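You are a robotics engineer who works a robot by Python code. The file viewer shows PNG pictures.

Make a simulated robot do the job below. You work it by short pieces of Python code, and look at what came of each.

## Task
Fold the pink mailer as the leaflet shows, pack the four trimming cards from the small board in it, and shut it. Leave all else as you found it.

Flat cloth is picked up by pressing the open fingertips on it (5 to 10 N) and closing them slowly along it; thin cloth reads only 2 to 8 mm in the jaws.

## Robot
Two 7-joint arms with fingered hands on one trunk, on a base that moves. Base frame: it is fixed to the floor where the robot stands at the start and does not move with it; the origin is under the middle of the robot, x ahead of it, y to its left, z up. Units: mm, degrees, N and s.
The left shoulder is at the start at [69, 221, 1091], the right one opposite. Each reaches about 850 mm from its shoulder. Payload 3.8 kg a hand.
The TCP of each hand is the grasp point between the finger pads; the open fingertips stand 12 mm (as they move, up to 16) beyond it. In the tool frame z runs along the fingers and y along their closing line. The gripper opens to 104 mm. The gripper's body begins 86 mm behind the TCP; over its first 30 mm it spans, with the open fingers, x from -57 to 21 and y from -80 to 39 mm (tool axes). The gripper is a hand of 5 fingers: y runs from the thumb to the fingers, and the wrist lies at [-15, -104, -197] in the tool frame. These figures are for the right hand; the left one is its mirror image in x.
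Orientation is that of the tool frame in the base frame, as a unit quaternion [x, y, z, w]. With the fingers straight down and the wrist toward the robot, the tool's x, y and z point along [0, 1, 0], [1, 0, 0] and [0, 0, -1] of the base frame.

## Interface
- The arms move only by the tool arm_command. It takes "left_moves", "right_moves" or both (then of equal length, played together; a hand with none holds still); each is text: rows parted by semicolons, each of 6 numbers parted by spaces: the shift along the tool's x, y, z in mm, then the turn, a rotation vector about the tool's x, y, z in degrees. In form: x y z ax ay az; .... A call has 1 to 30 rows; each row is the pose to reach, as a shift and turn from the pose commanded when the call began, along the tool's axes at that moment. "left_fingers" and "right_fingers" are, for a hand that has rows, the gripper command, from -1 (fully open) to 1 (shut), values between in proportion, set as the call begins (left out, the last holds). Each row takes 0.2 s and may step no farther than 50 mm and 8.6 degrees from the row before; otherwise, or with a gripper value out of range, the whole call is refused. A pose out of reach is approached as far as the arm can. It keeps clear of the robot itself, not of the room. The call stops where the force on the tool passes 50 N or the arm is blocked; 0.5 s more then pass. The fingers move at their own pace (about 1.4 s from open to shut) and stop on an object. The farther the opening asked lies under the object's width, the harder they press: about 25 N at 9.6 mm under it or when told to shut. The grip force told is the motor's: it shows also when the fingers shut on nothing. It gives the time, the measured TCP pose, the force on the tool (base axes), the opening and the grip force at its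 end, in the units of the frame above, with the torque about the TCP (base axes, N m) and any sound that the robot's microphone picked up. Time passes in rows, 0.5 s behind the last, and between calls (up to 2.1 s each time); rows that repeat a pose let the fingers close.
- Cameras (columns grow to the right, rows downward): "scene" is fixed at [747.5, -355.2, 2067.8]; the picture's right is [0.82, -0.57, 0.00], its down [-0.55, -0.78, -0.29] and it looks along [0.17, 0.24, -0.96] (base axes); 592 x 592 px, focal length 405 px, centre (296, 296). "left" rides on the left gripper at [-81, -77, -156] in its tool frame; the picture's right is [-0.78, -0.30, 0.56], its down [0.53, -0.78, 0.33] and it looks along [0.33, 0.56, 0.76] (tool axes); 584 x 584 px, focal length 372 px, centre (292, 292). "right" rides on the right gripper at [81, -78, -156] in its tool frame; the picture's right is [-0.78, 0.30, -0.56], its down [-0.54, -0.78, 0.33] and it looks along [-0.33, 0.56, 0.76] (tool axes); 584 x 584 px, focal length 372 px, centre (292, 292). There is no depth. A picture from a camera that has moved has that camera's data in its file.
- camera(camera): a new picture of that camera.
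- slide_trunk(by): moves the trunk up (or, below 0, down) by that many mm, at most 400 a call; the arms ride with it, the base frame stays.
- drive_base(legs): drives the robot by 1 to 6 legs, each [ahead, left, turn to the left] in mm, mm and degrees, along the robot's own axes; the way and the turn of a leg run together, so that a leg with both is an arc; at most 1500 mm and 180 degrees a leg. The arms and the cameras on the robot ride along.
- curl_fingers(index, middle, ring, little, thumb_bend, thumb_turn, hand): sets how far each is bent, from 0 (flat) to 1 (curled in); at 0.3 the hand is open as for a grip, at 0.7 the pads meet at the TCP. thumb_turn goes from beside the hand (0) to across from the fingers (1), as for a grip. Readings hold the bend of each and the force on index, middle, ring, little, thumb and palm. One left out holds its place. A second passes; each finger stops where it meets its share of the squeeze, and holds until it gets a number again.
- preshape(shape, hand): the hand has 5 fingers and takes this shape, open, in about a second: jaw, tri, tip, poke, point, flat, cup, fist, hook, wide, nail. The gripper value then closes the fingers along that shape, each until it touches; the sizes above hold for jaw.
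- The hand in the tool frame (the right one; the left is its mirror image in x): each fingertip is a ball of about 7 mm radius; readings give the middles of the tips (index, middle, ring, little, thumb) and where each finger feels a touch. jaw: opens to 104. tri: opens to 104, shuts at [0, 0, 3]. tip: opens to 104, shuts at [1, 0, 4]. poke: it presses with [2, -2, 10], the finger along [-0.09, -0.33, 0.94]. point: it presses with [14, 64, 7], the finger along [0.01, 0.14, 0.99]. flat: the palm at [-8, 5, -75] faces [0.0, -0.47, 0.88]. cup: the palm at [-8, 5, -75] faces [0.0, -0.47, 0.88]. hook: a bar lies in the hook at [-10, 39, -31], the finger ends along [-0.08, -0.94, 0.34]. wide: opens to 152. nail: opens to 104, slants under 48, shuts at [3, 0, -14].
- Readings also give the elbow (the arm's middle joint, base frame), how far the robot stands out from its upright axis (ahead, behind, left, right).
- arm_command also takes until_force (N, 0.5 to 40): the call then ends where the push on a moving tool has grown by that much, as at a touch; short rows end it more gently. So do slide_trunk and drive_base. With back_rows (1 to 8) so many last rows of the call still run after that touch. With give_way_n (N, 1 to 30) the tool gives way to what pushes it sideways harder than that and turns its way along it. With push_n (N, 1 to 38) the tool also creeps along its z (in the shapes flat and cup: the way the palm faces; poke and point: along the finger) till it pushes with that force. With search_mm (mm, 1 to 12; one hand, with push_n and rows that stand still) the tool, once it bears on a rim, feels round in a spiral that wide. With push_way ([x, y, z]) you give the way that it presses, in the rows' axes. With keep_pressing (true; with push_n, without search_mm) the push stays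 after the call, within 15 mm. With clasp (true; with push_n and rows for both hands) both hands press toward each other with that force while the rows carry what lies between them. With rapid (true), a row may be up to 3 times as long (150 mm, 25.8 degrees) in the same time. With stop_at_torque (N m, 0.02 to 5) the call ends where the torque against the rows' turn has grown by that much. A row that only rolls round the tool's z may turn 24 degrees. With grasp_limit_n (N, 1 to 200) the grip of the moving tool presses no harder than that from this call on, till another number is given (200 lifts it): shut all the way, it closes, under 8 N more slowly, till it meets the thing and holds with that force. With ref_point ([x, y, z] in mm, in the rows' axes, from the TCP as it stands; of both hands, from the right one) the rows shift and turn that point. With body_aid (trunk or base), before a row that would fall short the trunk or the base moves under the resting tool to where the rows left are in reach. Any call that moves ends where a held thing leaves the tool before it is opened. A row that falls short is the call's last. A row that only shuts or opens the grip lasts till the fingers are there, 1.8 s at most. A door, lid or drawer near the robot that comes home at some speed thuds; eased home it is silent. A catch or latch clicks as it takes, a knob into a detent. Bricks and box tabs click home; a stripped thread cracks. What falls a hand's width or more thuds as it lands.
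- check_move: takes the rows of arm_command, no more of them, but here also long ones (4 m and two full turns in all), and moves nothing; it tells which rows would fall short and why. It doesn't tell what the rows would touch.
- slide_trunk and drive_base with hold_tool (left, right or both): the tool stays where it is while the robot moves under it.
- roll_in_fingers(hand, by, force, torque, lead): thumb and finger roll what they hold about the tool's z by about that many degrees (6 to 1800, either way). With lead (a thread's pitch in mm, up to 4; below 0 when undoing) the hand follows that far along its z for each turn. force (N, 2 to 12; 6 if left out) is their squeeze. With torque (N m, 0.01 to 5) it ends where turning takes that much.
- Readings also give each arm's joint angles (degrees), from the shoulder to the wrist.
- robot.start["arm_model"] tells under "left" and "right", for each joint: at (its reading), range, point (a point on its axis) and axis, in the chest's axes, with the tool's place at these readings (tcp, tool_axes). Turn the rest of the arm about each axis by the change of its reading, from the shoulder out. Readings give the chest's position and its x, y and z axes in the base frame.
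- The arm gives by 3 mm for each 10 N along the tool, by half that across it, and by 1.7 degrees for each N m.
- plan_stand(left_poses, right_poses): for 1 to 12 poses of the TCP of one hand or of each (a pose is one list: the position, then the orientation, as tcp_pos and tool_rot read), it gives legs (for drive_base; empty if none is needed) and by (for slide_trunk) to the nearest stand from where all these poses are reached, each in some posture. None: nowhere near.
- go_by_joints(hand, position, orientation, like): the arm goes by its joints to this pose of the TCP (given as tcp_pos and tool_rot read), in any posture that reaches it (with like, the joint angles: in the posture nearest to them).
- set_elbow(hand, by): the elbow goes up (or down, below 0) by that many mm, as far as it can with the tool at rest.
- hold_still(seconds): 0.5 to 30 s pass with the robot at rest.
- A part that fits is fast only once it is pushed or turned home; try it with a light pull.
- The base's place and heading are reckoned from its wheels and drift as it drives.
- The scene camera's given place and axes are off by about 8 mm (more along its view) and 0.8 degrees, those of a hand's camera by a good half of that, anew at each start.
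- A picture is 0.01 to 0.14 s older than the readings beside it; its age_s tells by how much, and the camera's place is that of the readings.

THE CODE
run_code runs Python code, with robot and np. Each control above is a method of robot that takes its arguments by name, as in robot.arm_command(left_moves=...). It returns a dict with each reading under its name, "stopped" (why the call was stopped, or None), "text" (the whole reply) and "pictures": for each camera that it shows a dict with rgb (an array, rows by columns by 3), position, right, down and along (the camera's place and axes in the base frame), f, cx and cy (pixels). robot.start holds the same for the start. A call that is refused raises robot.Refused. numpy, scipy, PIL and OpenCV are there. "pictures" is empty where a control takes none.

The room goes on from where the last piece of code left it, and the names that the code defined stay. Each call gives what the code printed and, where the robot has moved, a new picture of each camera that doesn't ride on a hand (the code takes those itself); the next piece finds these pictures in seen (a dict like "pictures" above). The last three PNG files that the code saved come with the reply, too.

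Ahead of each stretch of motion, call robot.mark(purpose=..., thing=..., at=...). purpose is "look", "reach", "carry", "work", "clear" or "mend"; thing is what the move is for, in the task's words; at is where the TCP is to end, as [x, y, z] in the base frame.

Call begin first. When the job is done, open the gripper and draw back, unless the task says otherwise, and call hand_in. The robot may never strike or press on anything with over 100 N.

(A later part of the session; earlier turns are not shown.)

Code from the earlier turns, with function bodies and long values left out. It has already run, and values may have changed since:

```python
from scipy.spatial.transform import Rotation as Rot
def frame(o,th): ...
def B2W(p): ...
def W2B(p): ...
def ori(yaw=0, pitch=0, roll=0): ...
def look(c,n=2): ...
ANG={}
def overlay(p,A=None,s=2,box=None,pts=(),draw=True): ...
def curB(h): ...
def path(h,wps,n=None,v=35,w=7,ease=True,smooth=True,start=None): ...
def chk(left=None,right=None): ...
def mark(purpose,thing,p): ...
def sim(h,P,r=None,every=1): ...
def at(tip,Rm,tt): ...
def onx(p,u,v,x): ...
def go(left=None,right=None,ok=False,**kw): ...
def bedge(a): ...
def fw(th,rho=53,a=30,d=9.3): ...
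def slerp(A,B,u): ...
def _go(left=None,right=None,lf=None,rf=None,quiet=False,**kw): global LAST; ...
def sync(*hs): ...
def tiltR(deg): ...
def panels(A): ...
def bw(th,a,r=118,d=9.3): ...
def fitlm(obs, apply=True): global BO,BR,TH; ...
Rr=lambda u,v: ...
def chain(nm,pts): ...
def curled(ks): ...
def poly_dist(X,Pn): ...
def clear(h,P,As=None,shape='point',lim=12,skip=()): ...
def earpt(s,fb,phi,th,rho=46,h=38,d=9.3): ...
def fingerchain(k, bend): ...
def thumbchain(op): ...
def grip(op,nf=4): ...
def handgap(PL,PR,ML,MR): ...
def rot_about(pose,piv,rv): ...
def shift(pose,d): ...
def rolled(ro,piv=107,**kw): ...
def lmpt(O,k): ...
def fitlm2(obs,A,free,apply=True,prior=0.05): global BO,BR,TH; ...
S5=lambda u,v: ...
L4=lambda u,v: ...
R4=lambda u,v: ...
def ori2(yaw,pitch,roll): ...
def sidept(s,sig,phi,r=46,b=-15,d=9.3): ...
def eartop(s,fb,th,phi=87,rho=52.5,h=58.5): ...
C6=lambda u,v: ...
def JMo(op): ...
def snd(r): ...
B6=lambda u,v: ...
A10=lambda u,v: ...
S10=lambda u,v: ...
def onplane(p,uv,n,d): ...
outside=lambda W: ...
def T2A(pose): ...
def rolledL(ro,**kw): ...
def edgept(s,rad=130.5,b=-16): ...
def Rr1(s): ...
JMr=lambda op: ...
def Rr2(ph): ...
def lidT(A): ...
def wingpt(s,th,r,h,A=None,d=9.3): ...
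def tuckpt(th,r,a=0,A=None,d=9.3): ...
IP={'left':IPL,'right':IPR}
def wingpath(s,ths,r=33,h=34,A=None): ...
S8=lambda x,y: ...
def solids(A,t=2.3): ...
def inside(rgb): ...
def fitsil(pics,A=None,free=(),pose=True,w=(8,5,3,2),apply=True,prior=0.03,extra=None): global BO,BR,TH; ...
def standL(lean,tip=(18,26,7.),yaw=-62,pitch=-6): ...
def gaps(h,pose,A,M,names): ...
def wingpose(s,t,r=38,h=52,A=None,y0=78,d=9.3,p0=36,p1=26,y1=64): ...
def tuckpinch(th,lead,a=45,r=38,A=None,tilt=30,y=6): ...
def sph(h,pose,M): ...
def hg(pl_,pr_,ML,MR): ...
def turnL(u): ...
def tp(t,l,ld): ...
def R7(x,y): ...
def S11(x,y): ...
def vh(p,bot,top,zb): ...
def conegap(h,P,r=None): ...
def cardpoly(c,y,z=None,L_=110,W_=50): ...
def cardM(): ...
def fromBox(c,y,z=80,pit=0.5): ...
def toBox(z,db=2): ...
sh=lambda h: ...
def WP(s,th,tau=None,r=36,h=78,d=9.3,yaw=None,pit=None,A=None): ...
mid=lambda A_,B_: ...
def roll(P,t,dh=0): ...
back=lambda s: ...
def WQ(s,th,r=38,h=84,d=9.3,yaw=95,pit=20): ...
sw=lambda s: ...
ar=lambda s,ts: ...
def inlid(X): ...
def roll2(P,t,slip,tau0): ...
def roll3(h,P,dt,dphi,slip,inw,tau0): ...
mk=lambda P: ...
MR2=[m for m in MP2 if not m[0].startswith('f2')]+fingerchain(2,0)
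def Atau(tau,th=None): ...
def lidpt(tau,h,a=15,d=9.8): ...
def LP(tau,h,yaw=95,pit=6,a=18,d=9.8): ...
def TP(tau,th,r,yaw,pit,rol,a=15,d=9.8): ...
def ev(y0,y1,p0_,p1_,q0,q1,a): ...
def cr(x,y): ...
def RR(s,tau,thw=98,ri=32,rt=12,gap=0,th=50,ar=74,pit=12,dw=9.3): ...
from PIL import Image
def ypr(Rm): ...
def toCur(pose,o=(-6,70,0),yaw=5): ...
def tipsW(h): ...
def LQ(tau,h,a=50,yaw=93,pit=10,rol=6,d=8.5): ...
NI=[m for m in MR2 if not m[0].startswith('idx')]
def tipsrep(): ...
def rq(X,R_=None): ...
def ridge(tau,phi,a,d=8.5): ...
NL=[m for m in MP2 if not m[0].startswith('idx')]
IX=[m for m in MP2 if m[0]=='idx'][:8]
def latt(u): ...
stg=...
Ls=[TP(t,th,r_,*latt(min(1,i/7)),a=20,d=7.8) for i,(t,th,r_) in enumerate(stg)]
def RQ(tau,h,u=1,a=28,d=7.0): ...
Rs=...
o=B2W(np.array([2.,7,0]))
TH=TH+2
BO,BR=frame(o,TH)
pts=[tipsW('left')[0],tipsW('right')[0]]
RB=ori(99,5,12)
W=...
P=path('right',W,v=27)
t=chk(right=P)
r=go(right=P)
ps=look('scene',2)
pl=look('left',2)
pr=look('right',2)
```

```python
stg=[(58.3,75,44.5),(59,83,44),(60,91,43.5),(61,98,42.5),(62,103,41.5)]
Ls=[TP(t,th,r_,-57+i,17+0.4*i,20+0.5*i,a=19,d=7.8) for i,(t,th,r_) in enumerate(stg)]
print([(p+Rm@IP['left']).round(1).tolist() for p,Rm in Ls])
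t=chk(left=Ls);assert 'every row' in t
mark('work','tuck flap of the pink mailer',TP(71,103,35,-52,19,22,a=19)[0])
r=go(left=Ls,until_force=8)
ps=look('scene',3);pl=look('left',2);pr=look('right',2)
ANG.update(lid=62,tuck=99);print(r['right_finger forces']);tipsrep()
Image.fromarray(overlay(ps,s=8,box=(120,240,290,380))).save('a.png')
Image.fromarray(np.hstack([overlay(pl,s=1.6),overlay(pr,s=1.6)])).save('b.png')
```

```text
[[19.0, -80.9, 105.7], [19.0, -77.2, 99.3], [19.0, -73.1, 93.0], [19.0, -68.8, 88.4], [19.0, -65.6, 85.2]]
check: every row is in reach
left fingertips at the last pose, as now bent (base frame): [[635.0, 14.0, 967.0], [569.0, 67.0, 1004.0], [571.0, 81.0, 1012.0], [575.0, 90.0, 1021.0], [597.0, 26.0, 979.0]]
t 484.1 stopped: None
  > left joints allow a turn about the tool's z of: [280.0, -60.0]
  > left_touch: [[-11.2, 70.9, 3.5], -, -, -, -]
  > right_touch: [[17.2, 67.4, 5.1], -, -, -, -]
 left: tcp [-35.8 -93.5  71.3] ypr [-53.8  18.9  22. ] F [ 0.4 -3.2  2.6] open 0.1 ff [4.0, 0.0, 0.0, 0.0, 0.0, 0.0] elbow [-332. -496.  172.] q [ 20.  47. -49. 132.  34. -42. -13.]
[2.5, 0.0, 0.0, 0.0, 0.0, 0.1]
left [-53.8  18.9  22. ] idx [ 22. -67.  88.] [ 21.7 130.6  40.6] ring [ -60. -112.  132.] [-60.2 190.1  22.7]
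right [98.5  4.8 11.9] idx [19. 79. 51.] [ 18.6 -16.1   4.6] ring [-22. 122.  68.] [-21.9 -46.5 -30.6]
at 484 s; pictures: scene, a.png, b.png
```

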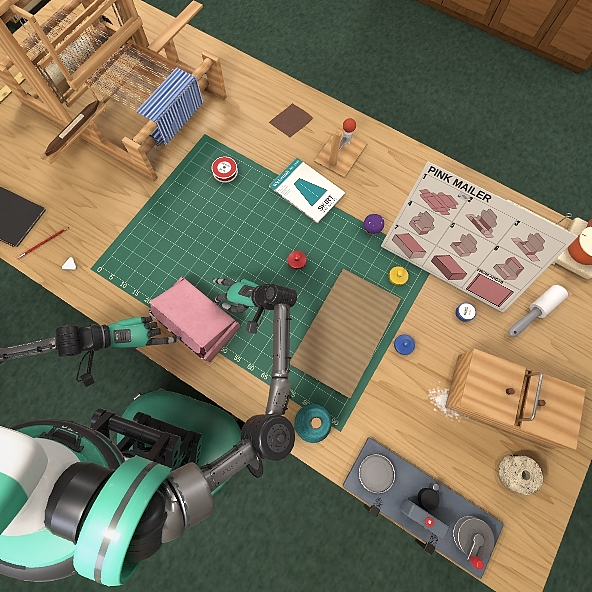

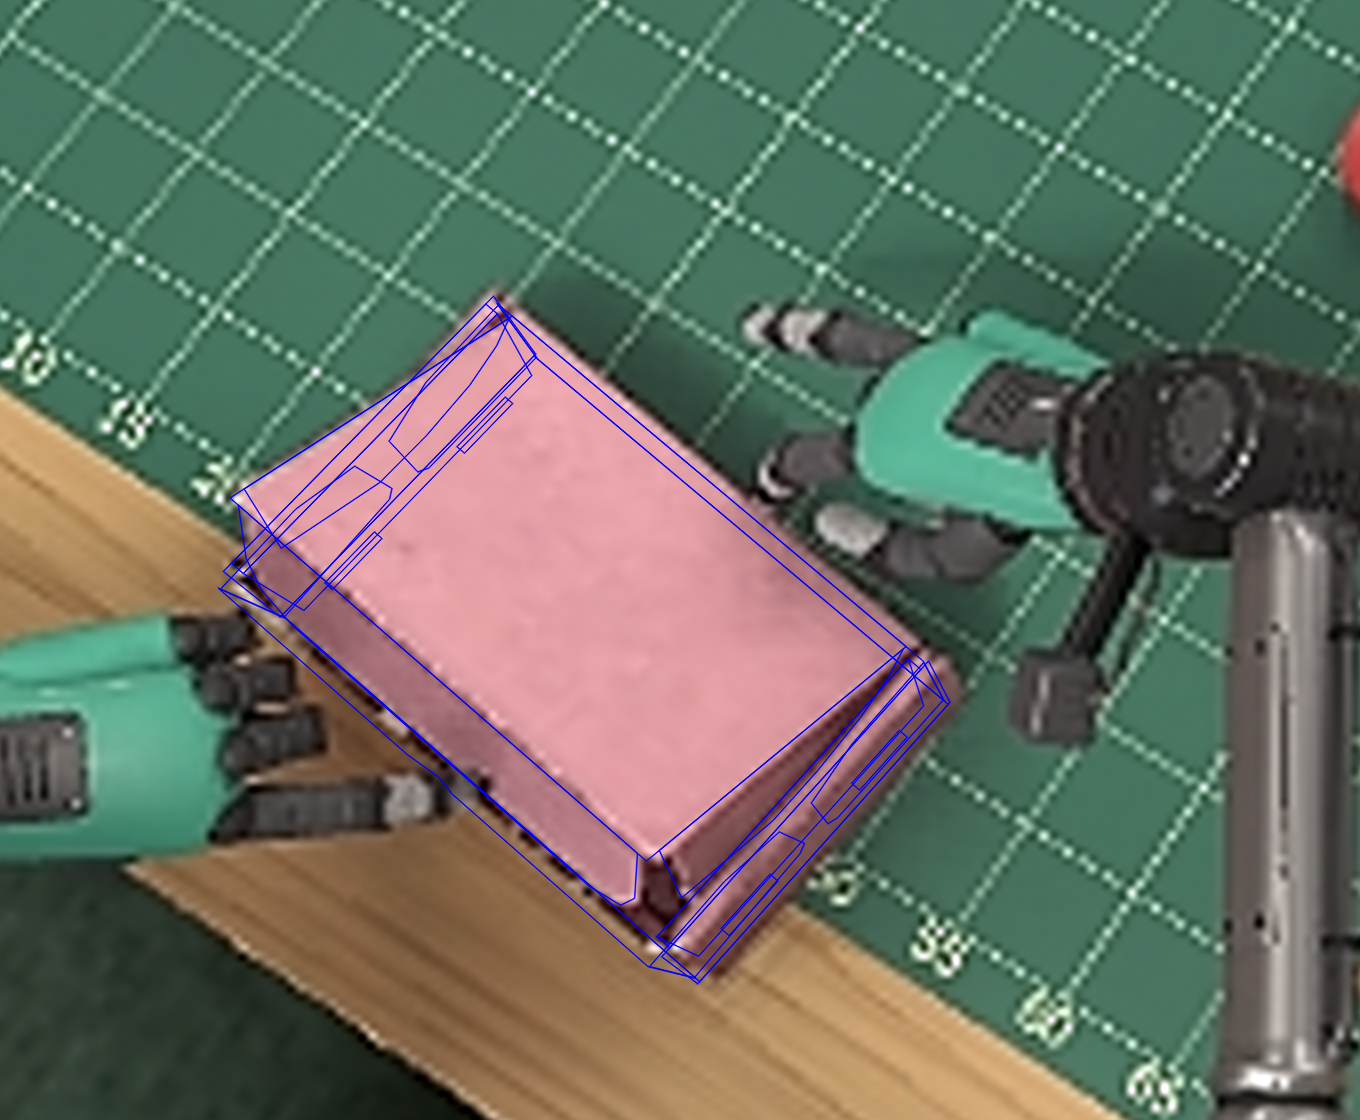

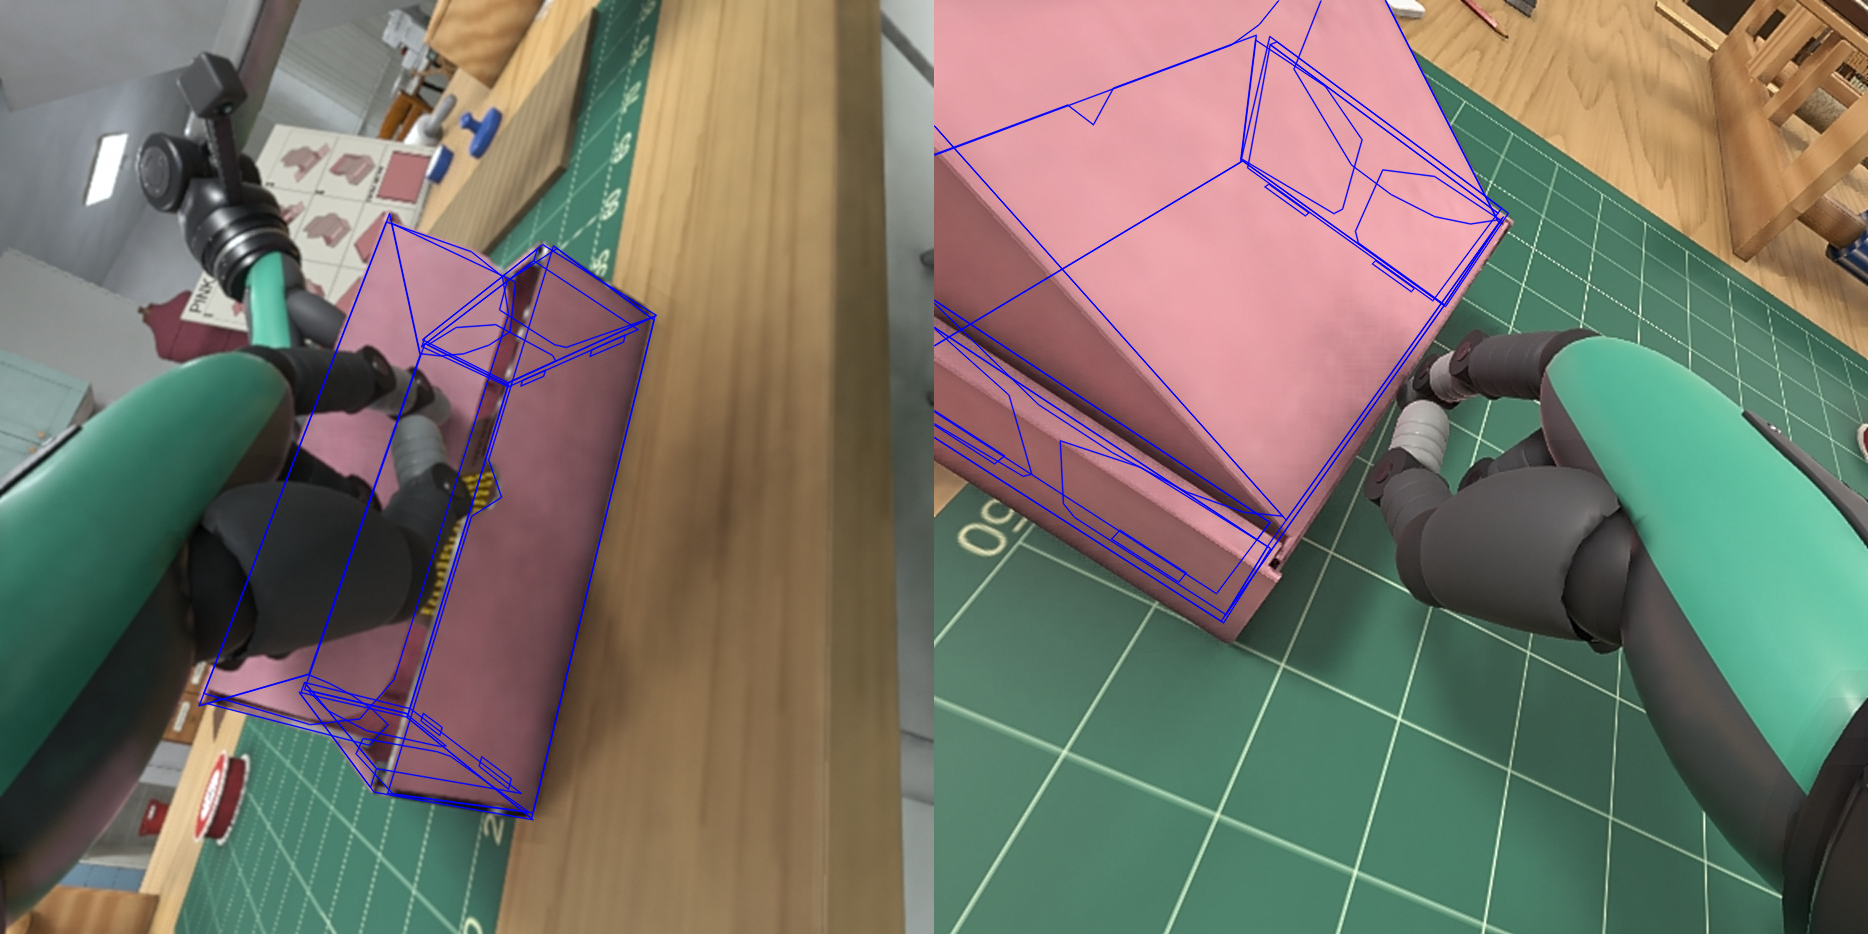

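```python
BO=B2W(np.array([1.,3,0]));ANG.update(lid=62,tuck=96,front=86)
print(fitsil([ps,pl,pr],ANG,free=('lid',),pose=True,w=(4,3,2)));print({k:round(ANG[k],1) for k in ('tuck','lid','wL','wR','back')},BO,TH)
tipsrep()
p,Rm=(W2B(r['left_tcp_pos']),BR.T@Rot.from_quat(r['left_tool_rot']).as_matrix());tc=inlid(p+Rm@np.array(r['left_touch'][0] if isinstance(r['left_touch'],list) else [-11.2,70.9,3.5]));print('touch in lid',tc,np.degrees(np.arctan2(tc[2],tc[1]-129.5))+np.degrees(1.5/43),np.hypot(tc[2],tc[1]-129.5))
print('tip',tuckpt(ANG['tuck'],58,0,ANG,1.5).round(1),'wall',panels(ANG)['front'].round(1)[:4])
ps=look('scene',8)
Image.fromarray(np.hstack([overlay(pl,s=2.6,box=(110,120,430,530)),overlay(pl,s=2.6,box=(110,120,430,530),draw=False)])).save('b.png')
Image.fromarray(np.hstack([overlay(ps,s=9,box=(140,285,235,370)),overlay(ps,s=9,box=(140,285,235,370),draw=False)])).save('a.png')
```

```text
sil [0.4 0.6 0.5] {'lid': 64.5} n [245, 125, 95] med 0.65
[ 0.45  0.64  0.48 64.46]
{'tuck': 96, 'lid': 64.5, 'wL': 89, 'wR': 89, 'back': 90} [697.87  49.49 882.4 ] 15.376093746199988
left [-54.2  18.9  22. ] idx [ 20. -71.  88.] [ 19.6 135.6  36.6] ring [ -63. -115.  132.] [-62.7 193.7  15.9]
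right [98.1  4.8 11.9] idx [18. 75. 51.] [ 17.8 -12.5   7. ] ring [-22. 119.  68.] [-22.4 -44.7 -27. ]
touch in lid [ 23.7 128.5  34. ] 93.6833743009108 34.0147027033899
tip [  0.  -70.7  64.2] wall [[-105.   -67.     0. ]
 [ 105.   -67.     0. ]
 [ 105.   -71.3   61.8]
 [  11.   -71.3   61.8]]
at 484 s; pictures: b.png, a.png
```

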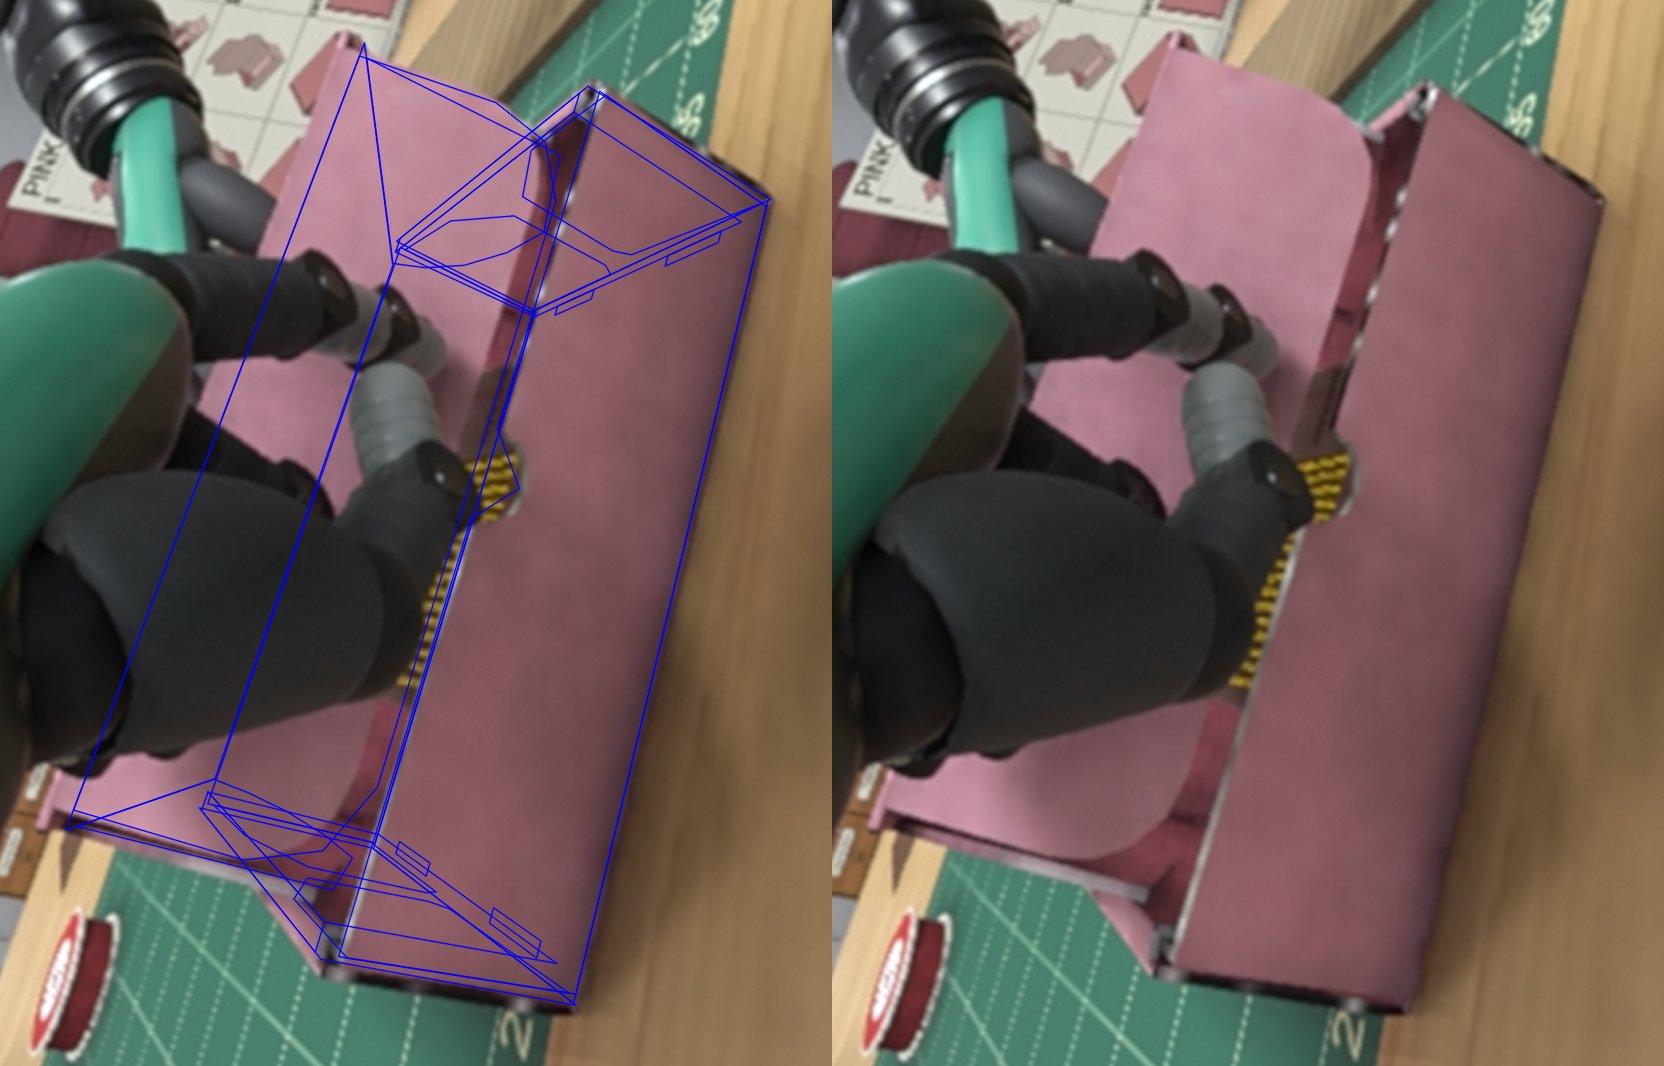

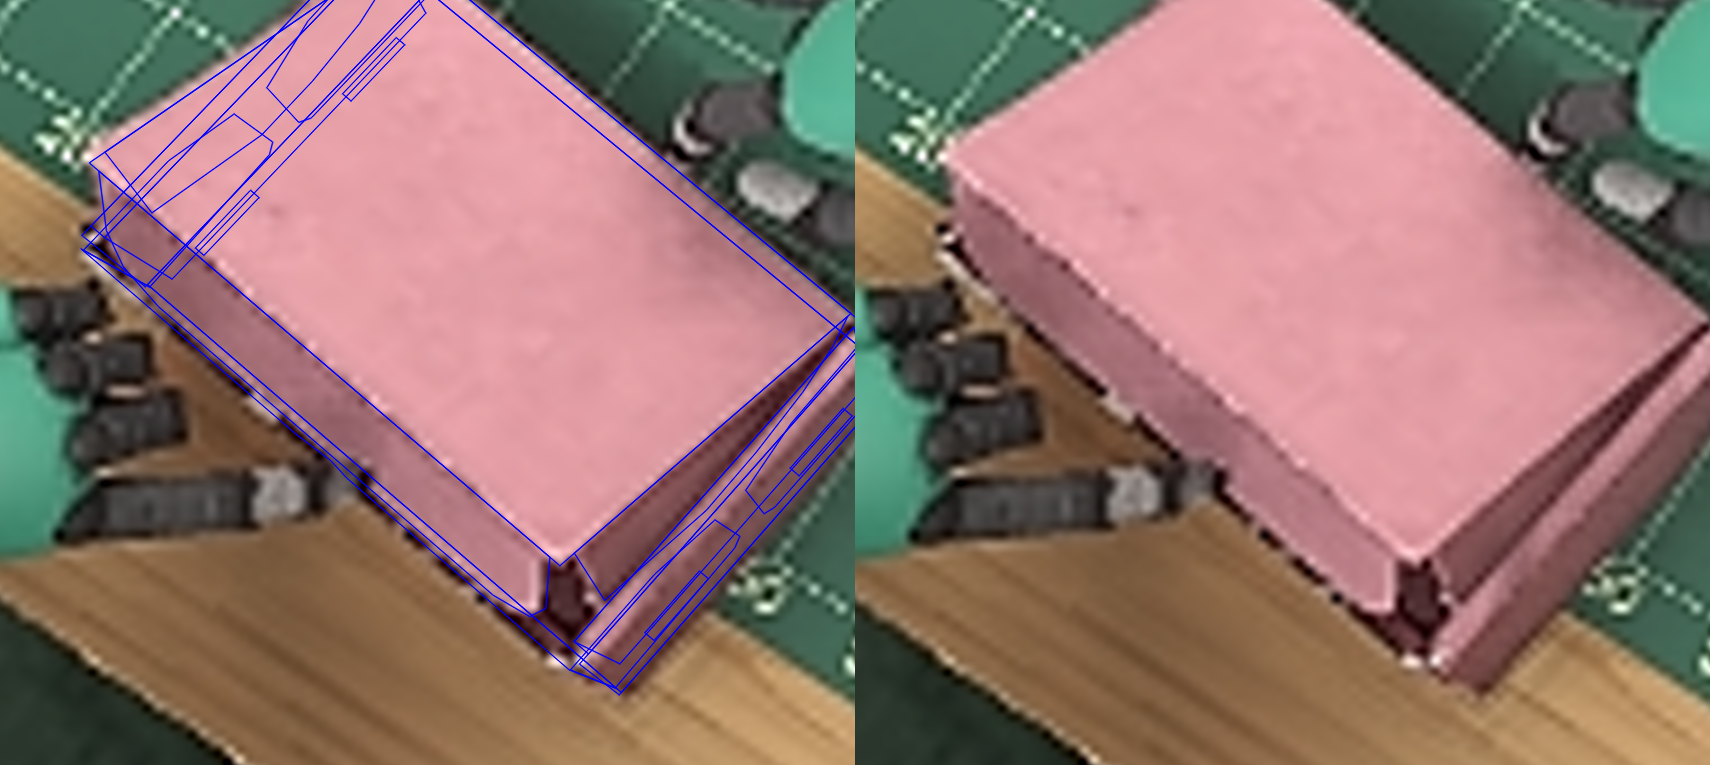

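```python
ANG.update(lid=62.5,tuck=94.5)
stg=[(63,98.5,37),(64,102,37),(65.7,103.5,37),(67.5,104,36.5),(69.5,103.5,36)]
Ls=[shift(TP(t,th,r_,-53,19,22,a=18,d=8.3),(0,2,-2.5)) for i,(t,th,r_) in enumerate(stg)]
print((curB('left')[0]+curB('left')[1]@IP['left']).round(1),[(p+Rm@IP['left']).round(1).tolist() for p,Rm in Ls])
print([gaps('left',w,Atau(s[0],s[1]),NL+IX,('tuck','front')) for w,s in zip(Ls[::2],stg[::2])])
t=chk(left=Ls);assert 'every row' in t
r=go(left=Ls,until_force=6)
ps=look('scene',4);pl=look('left',2);pr=look('right',2)
ANG.update(lid=69.5,tuck=102);print(r['right_finger forces']);tipsrep()
Image.fromarray(np.hstack([overlay(pl,s=2.6,box=(110,100,430,530)),overlay(pl,s=2.6,box=(110,100,430,530),draw=False)])).save('b.png')
Image.fromarray(np.hstack([overlay(ps,s=8,box=(135,270,250,370)),overlay(ps,s=8,box=(135,270,250,370),draw=False)])).save('a.png')
```

```text
[ 17.  -69.4  85.2] [[18.0, -66.0, 86.3], [18.0, -64.4, 82.9], [18.0, -64.1, 78.5], [18.0, -64.2, 74.7], [18.0, -64.9, 70.6]]
[{'tuck': (16, 'f3', 129), 'front': (36, 'th', 90)}, {'tuck': (11, 'f3', 121), 'front': (30, 'th', 82)}, {'tuck': (9, 'f3', 114), 'front': (25, 'f1', 93)}]
check: every row is in reach
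left fingertips at the last pose, as now bent (base frame): [[640.0, 13.0, 954.0], [572.0, 67.0, 988.0], [575.0, 80.0, 997.0], [578.0, 89.0, 1006.0], [602.0, 26.0, 964.0]]
t 485.6 stopped: None
  > left joints allow a turn about the tool's z of: [270.0, -60.0]
  > left_touch: [[-9.2, 65.2, 7.1], -, -, -, -]
  > right_touch: [[17.2, 66.6, 4.3], -, -, -, -]
 left: tcp [-37.1 -92.6  55.9] ypr [-53.6  19.2  22. ] F [-0.4 -3.1  2.6] open 96.0 ff [3.3, 0.0, 0.0, 0.1, 0.1, 0.0] elbow [-330. -499.  167.] q [ 19.  46. -50. 130.  32. -40. -13.]
[2.8, 0.0, 0.1, 0.1, 0.1, 0.1]
left [-53.6  19.2  22. ] idx [ 16. -68.  70.] [ 16.1 129.4  40. ] ring [ -62. -111.  116.] [-61.7 185.5  12.1]
right [98.   5.  12.1] idx [18. 75. 51.] [ 17.8 -11.8   7.8] ring [-22. 119.  68.] [-22.3 -47.  -23.2]
at 486 s; pictures: scene, b.png, a.png
```

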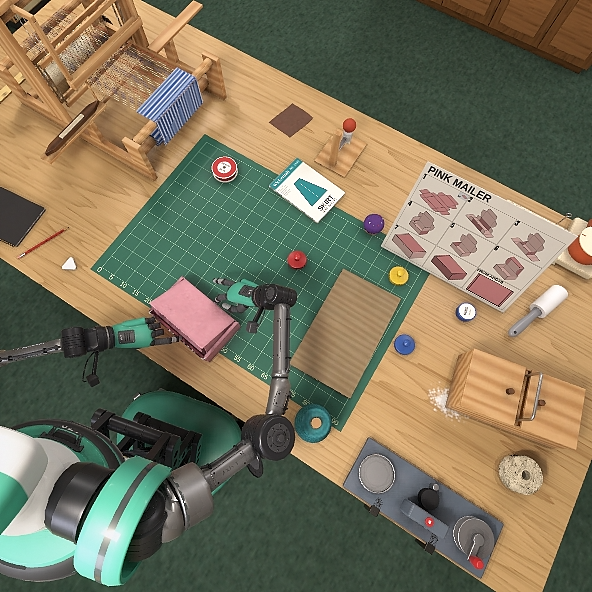

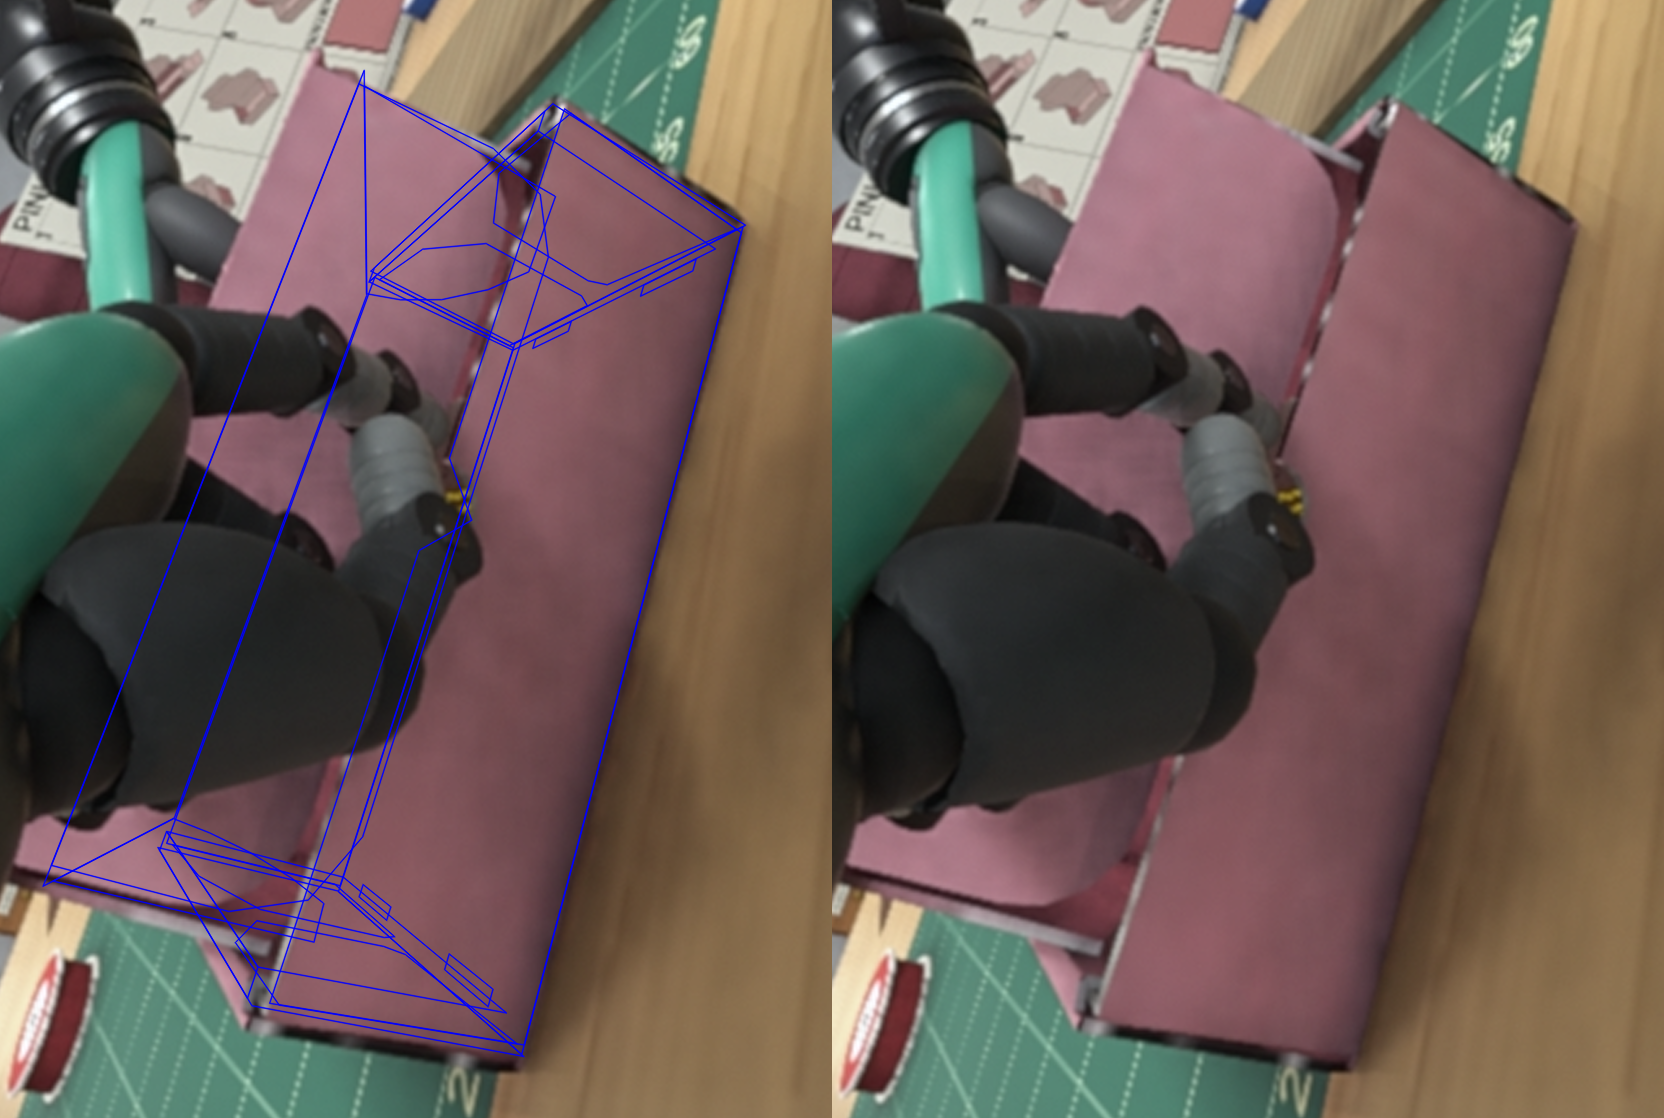

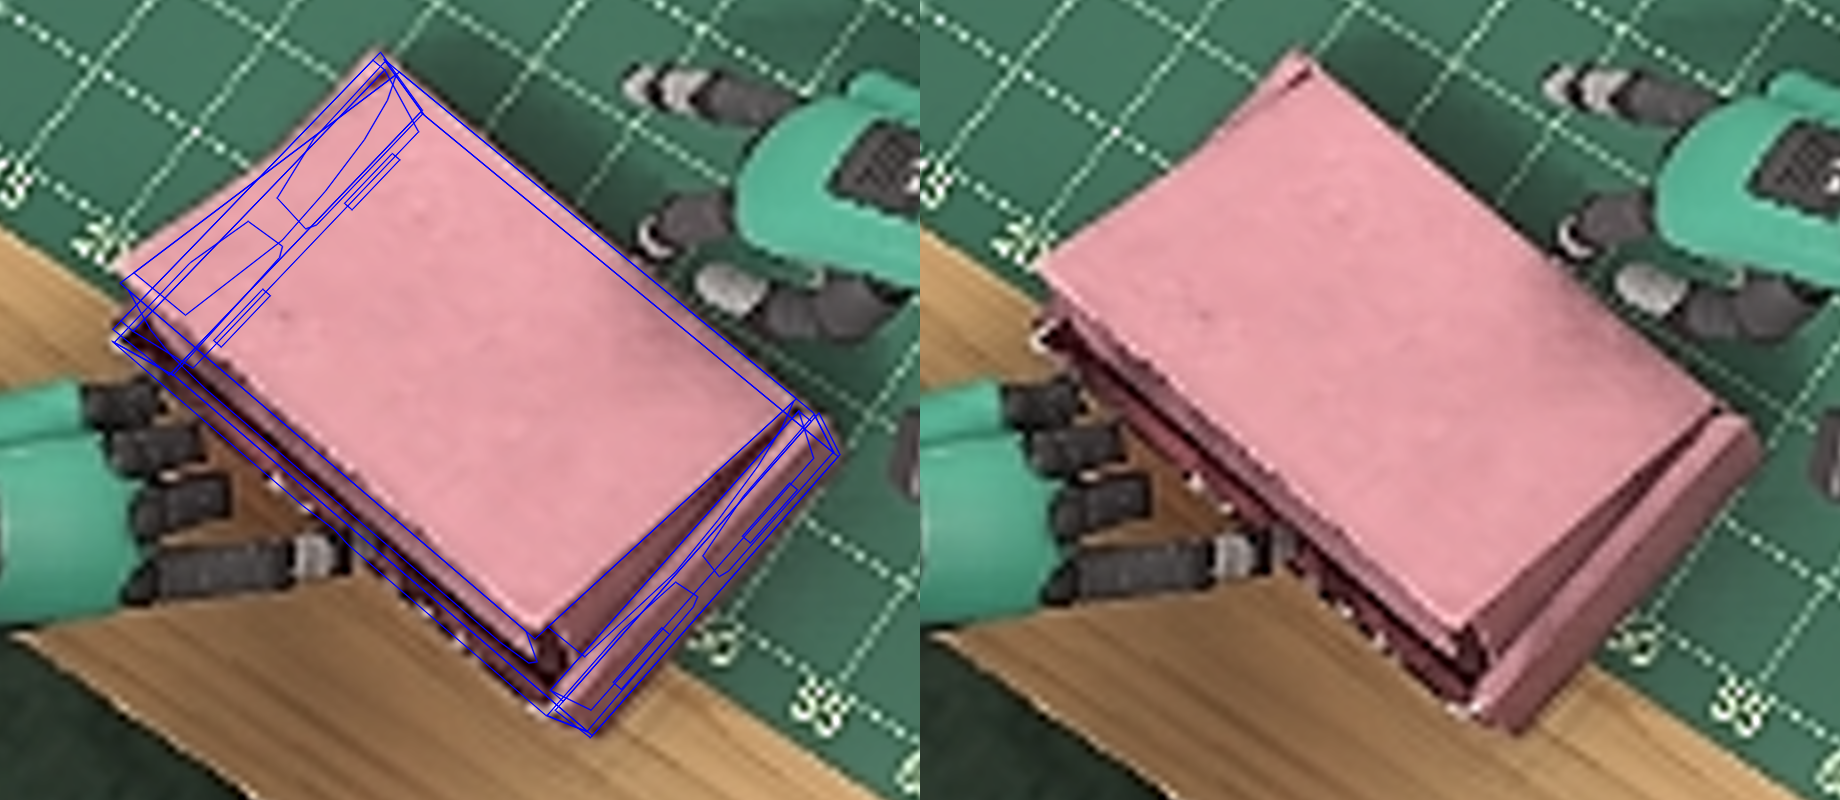

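```python
ANG.update(lid=64,tuck=104)
c=curB('right');RB=c[1];print((c[0]+RB@IP['right']).round(1))
def hp(phi,rad): return np.array([18,67+rad*np.cos(np.radians(phi)),62.5+rad*np.sin(np.radians(phi))])
pts=[np.array([18,71.2,57.]),hp(10,4.6),hp(50,4.8),lidpt(64,6,18,4.8),lidpt(64,17,18,4.8),lidpt(64,29,18,4.8),lidpt(64.5,41,18,4.6),lidpt(67,50,18,4.0),lidpt(70.5,56,18,3.5)]
P=[at(x,RB,IP['right']) for x in pts];print(np.round(pts,1).tolist())
print([gaps('right',w,Atau(t_,103),NI,('lid','back','tR')) for w,t_ in ((P[1],64),(P[5],64),(P[-1],70))])
t=chk(right=P);assert 'every row' in t
mark('work','lid of the pink mailer',at(lidpt(90,70,18,7),RB,IP['right'])[0])
r=go(right=P,until_force=9)
ps=look('scene',4);pl=look('left',2);pr=look('right',2)
ANG.update(lid=69.5,tuck=102);print(r['left_finger forces']);tipsrep()
Image.fromarray(np.hstack([overlay(pl,s=1.6),overlay(pr,s=1.6)])).save('b.png')
Image.fromarray(np.hstack([overlay(ps,s=8,box=(135,270,250,370)),overlay(ps,s=8,box=(135,270,250,370),draw=False)])).save('a.png')
```

```text
[19.2 70.7 51. ]
[[18.0, 71.2, 57.0], [18.0, 71.5, 63.3], [18.0, 70.1, 66.2], [18.0, 63.7, 69.4], [18.0, 53.8, 74.3], [18.0, 43.0, 79.5], [18.0, 32.0, 84.3], [18.0, 22.5, 85.7], [18.0, 15.4, 84.5]]
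[{'lid': (12, 'th', 80), 'back': (12, 'th', 80), 'tR': (22, 'th', 84)}, {'lid': (13, 'th', 96), 'back': (27, 'th', 96), 'tR': (29, 'th', 101)}, {'lid': (11, 'th', 101), 'back': (36, 'f1', 106), 'tR': (34, 'th', 105)}]
check: every row is in reach
right fingertips at the last pose, as now bent (base frame): [[720.0, 37.0, 967.0], [780.0, -16.0, 1012.0], [751.0, 88.0, 984.0], [808.0, -7.0, 1015.0], [733.0, 7.0, 992.0]]
t 489.2 stopped: None
  > right joints allow a turn about the tool's z of: [210.0, -120.0]
  > left_touch: [-, -, [33.7, 24.2, -38.6], [48.3, 14.5, -39.5], -]
  > right_touch: [[16.3, 68.8, 6.1], -, -, -, -]
 right: tcp [79.1 40.5 79.6] ypr [98.   5.4 12. ] F [1.9 3.9 4.3] open 27.2 ff [6.7, 0.1, 0.1, 0.0, 0.0, 0.0] elbow [ 423. -125.  235.] q [ 47.  46. -45.  89. 100. -77. -48.]
[0.0, 0.0, 2.7, 0.5, 0.0, 0.0]
left [-53.3  19.   22.1] idx [ 18. -66.  69.] [ 18.2 126.6  39.9] ring [ -63. -111.  115.] [-62.7 185.4  13. ]
right [98.   5.4 12. ] idx [19. 21. 88.] [19.  52.2 -7.6] ring [-20.  64. 105.] [-20.1  17.3 -38.9]
at 489 s; pictures: scene, b.png, a.png
```

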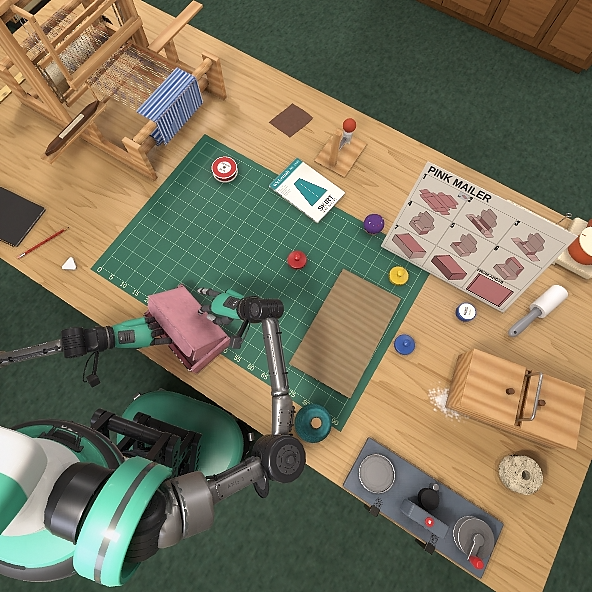

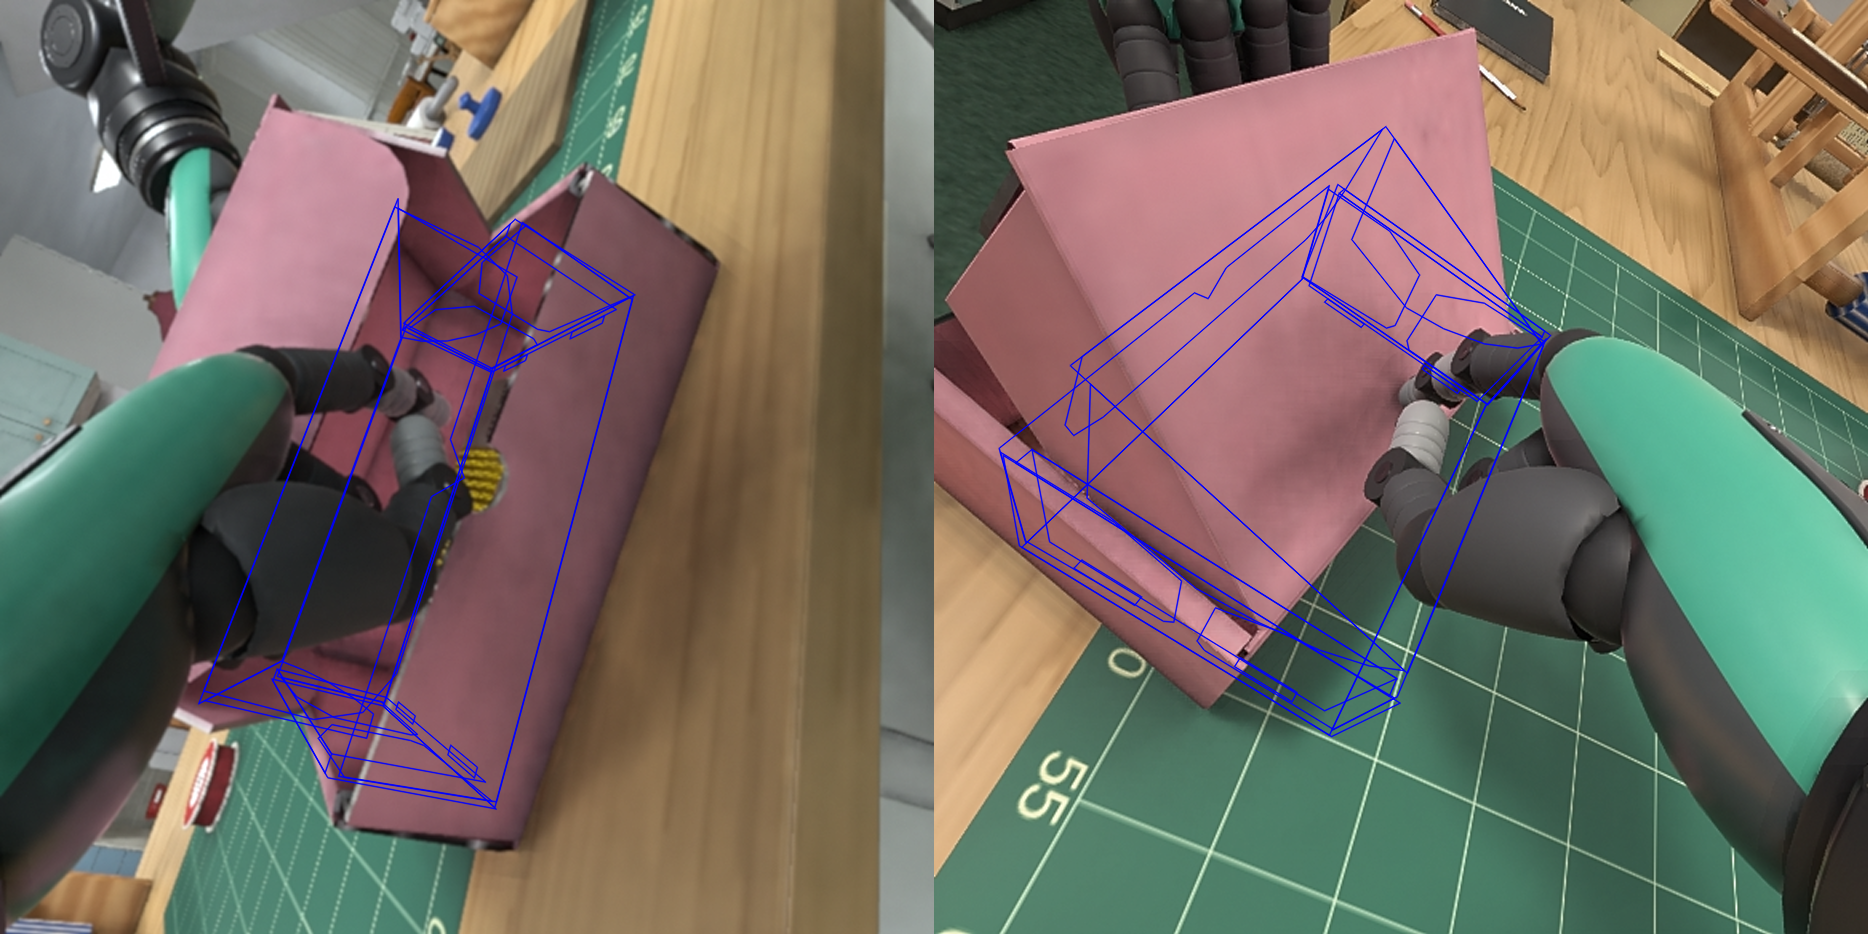

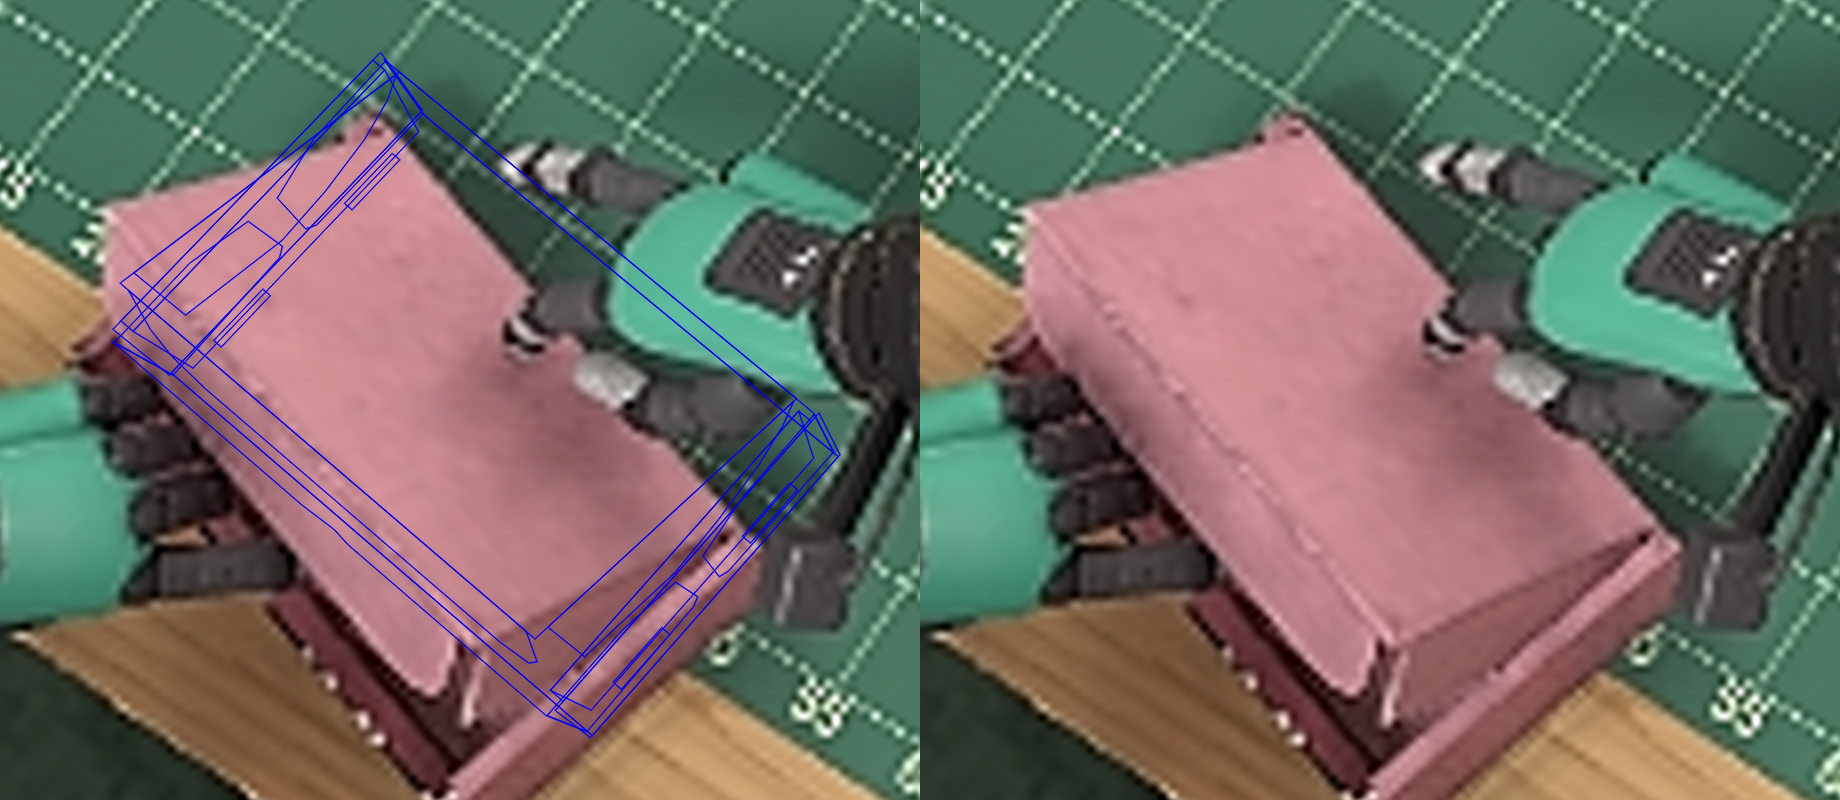

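```python
Bo,To=BO.copy(),TH
o=B2W(np.array([8.,-32,0]));TH=TH-7;BO,BR=frame(o,TH);ANG.update(lid=44,tuck=104,front=85)
print(fitsil([ps,pl,pr],ANG,free=('lid','tuck'),pose=True,w=(10,6,4,2)));print({k:round(ANG[k],1) for k in ('tuck','lid','wL','wR','back')},BO,TH,bedge(-107),bedge(107))
tipsrep()
pts=[tipsW('left')[0],tipsW('right')[0]]
Image.fromarray(np.hstack([overlay(pl,s=1.6,pts=pts),overlay(pr,s=1.6,pts=pts)])).save('b.png')
Image.fromarray(overlay(ps,s=8,box=(120,260,270,390),pts=pts)).save('a.png')
```

```text
sil [-3.7 -0.2 -0.6] {'lid': 42.4, 'tuck': 113.7} n [216, 160, 98] med 0.67
[ -3.72  -0.17  -0.6   42.41 113.71]
{'tuck': 113.7, 'lid': 42.4, 'wL': 89, 'wR': 89, 'back': 90} [668.42  36.95 882.4 ] 7.775338160177631 -164.17300635001746 -107.9253407965362
left [-45.7  19.   22.1] idx [ 18. -32.  69.] [18.3 71.7 68.2] ring [-56. -88. 115.] [-55.9 143.3  78.6]
right [105.6   5.4  12. ] idx [ 8. 54. 88.] [ 7.7 27.6 -7.5] ring [-37.  92. 105.] [-36.9  14.5 -47.1]
at 489 s; pictures: b.png, a.png
```

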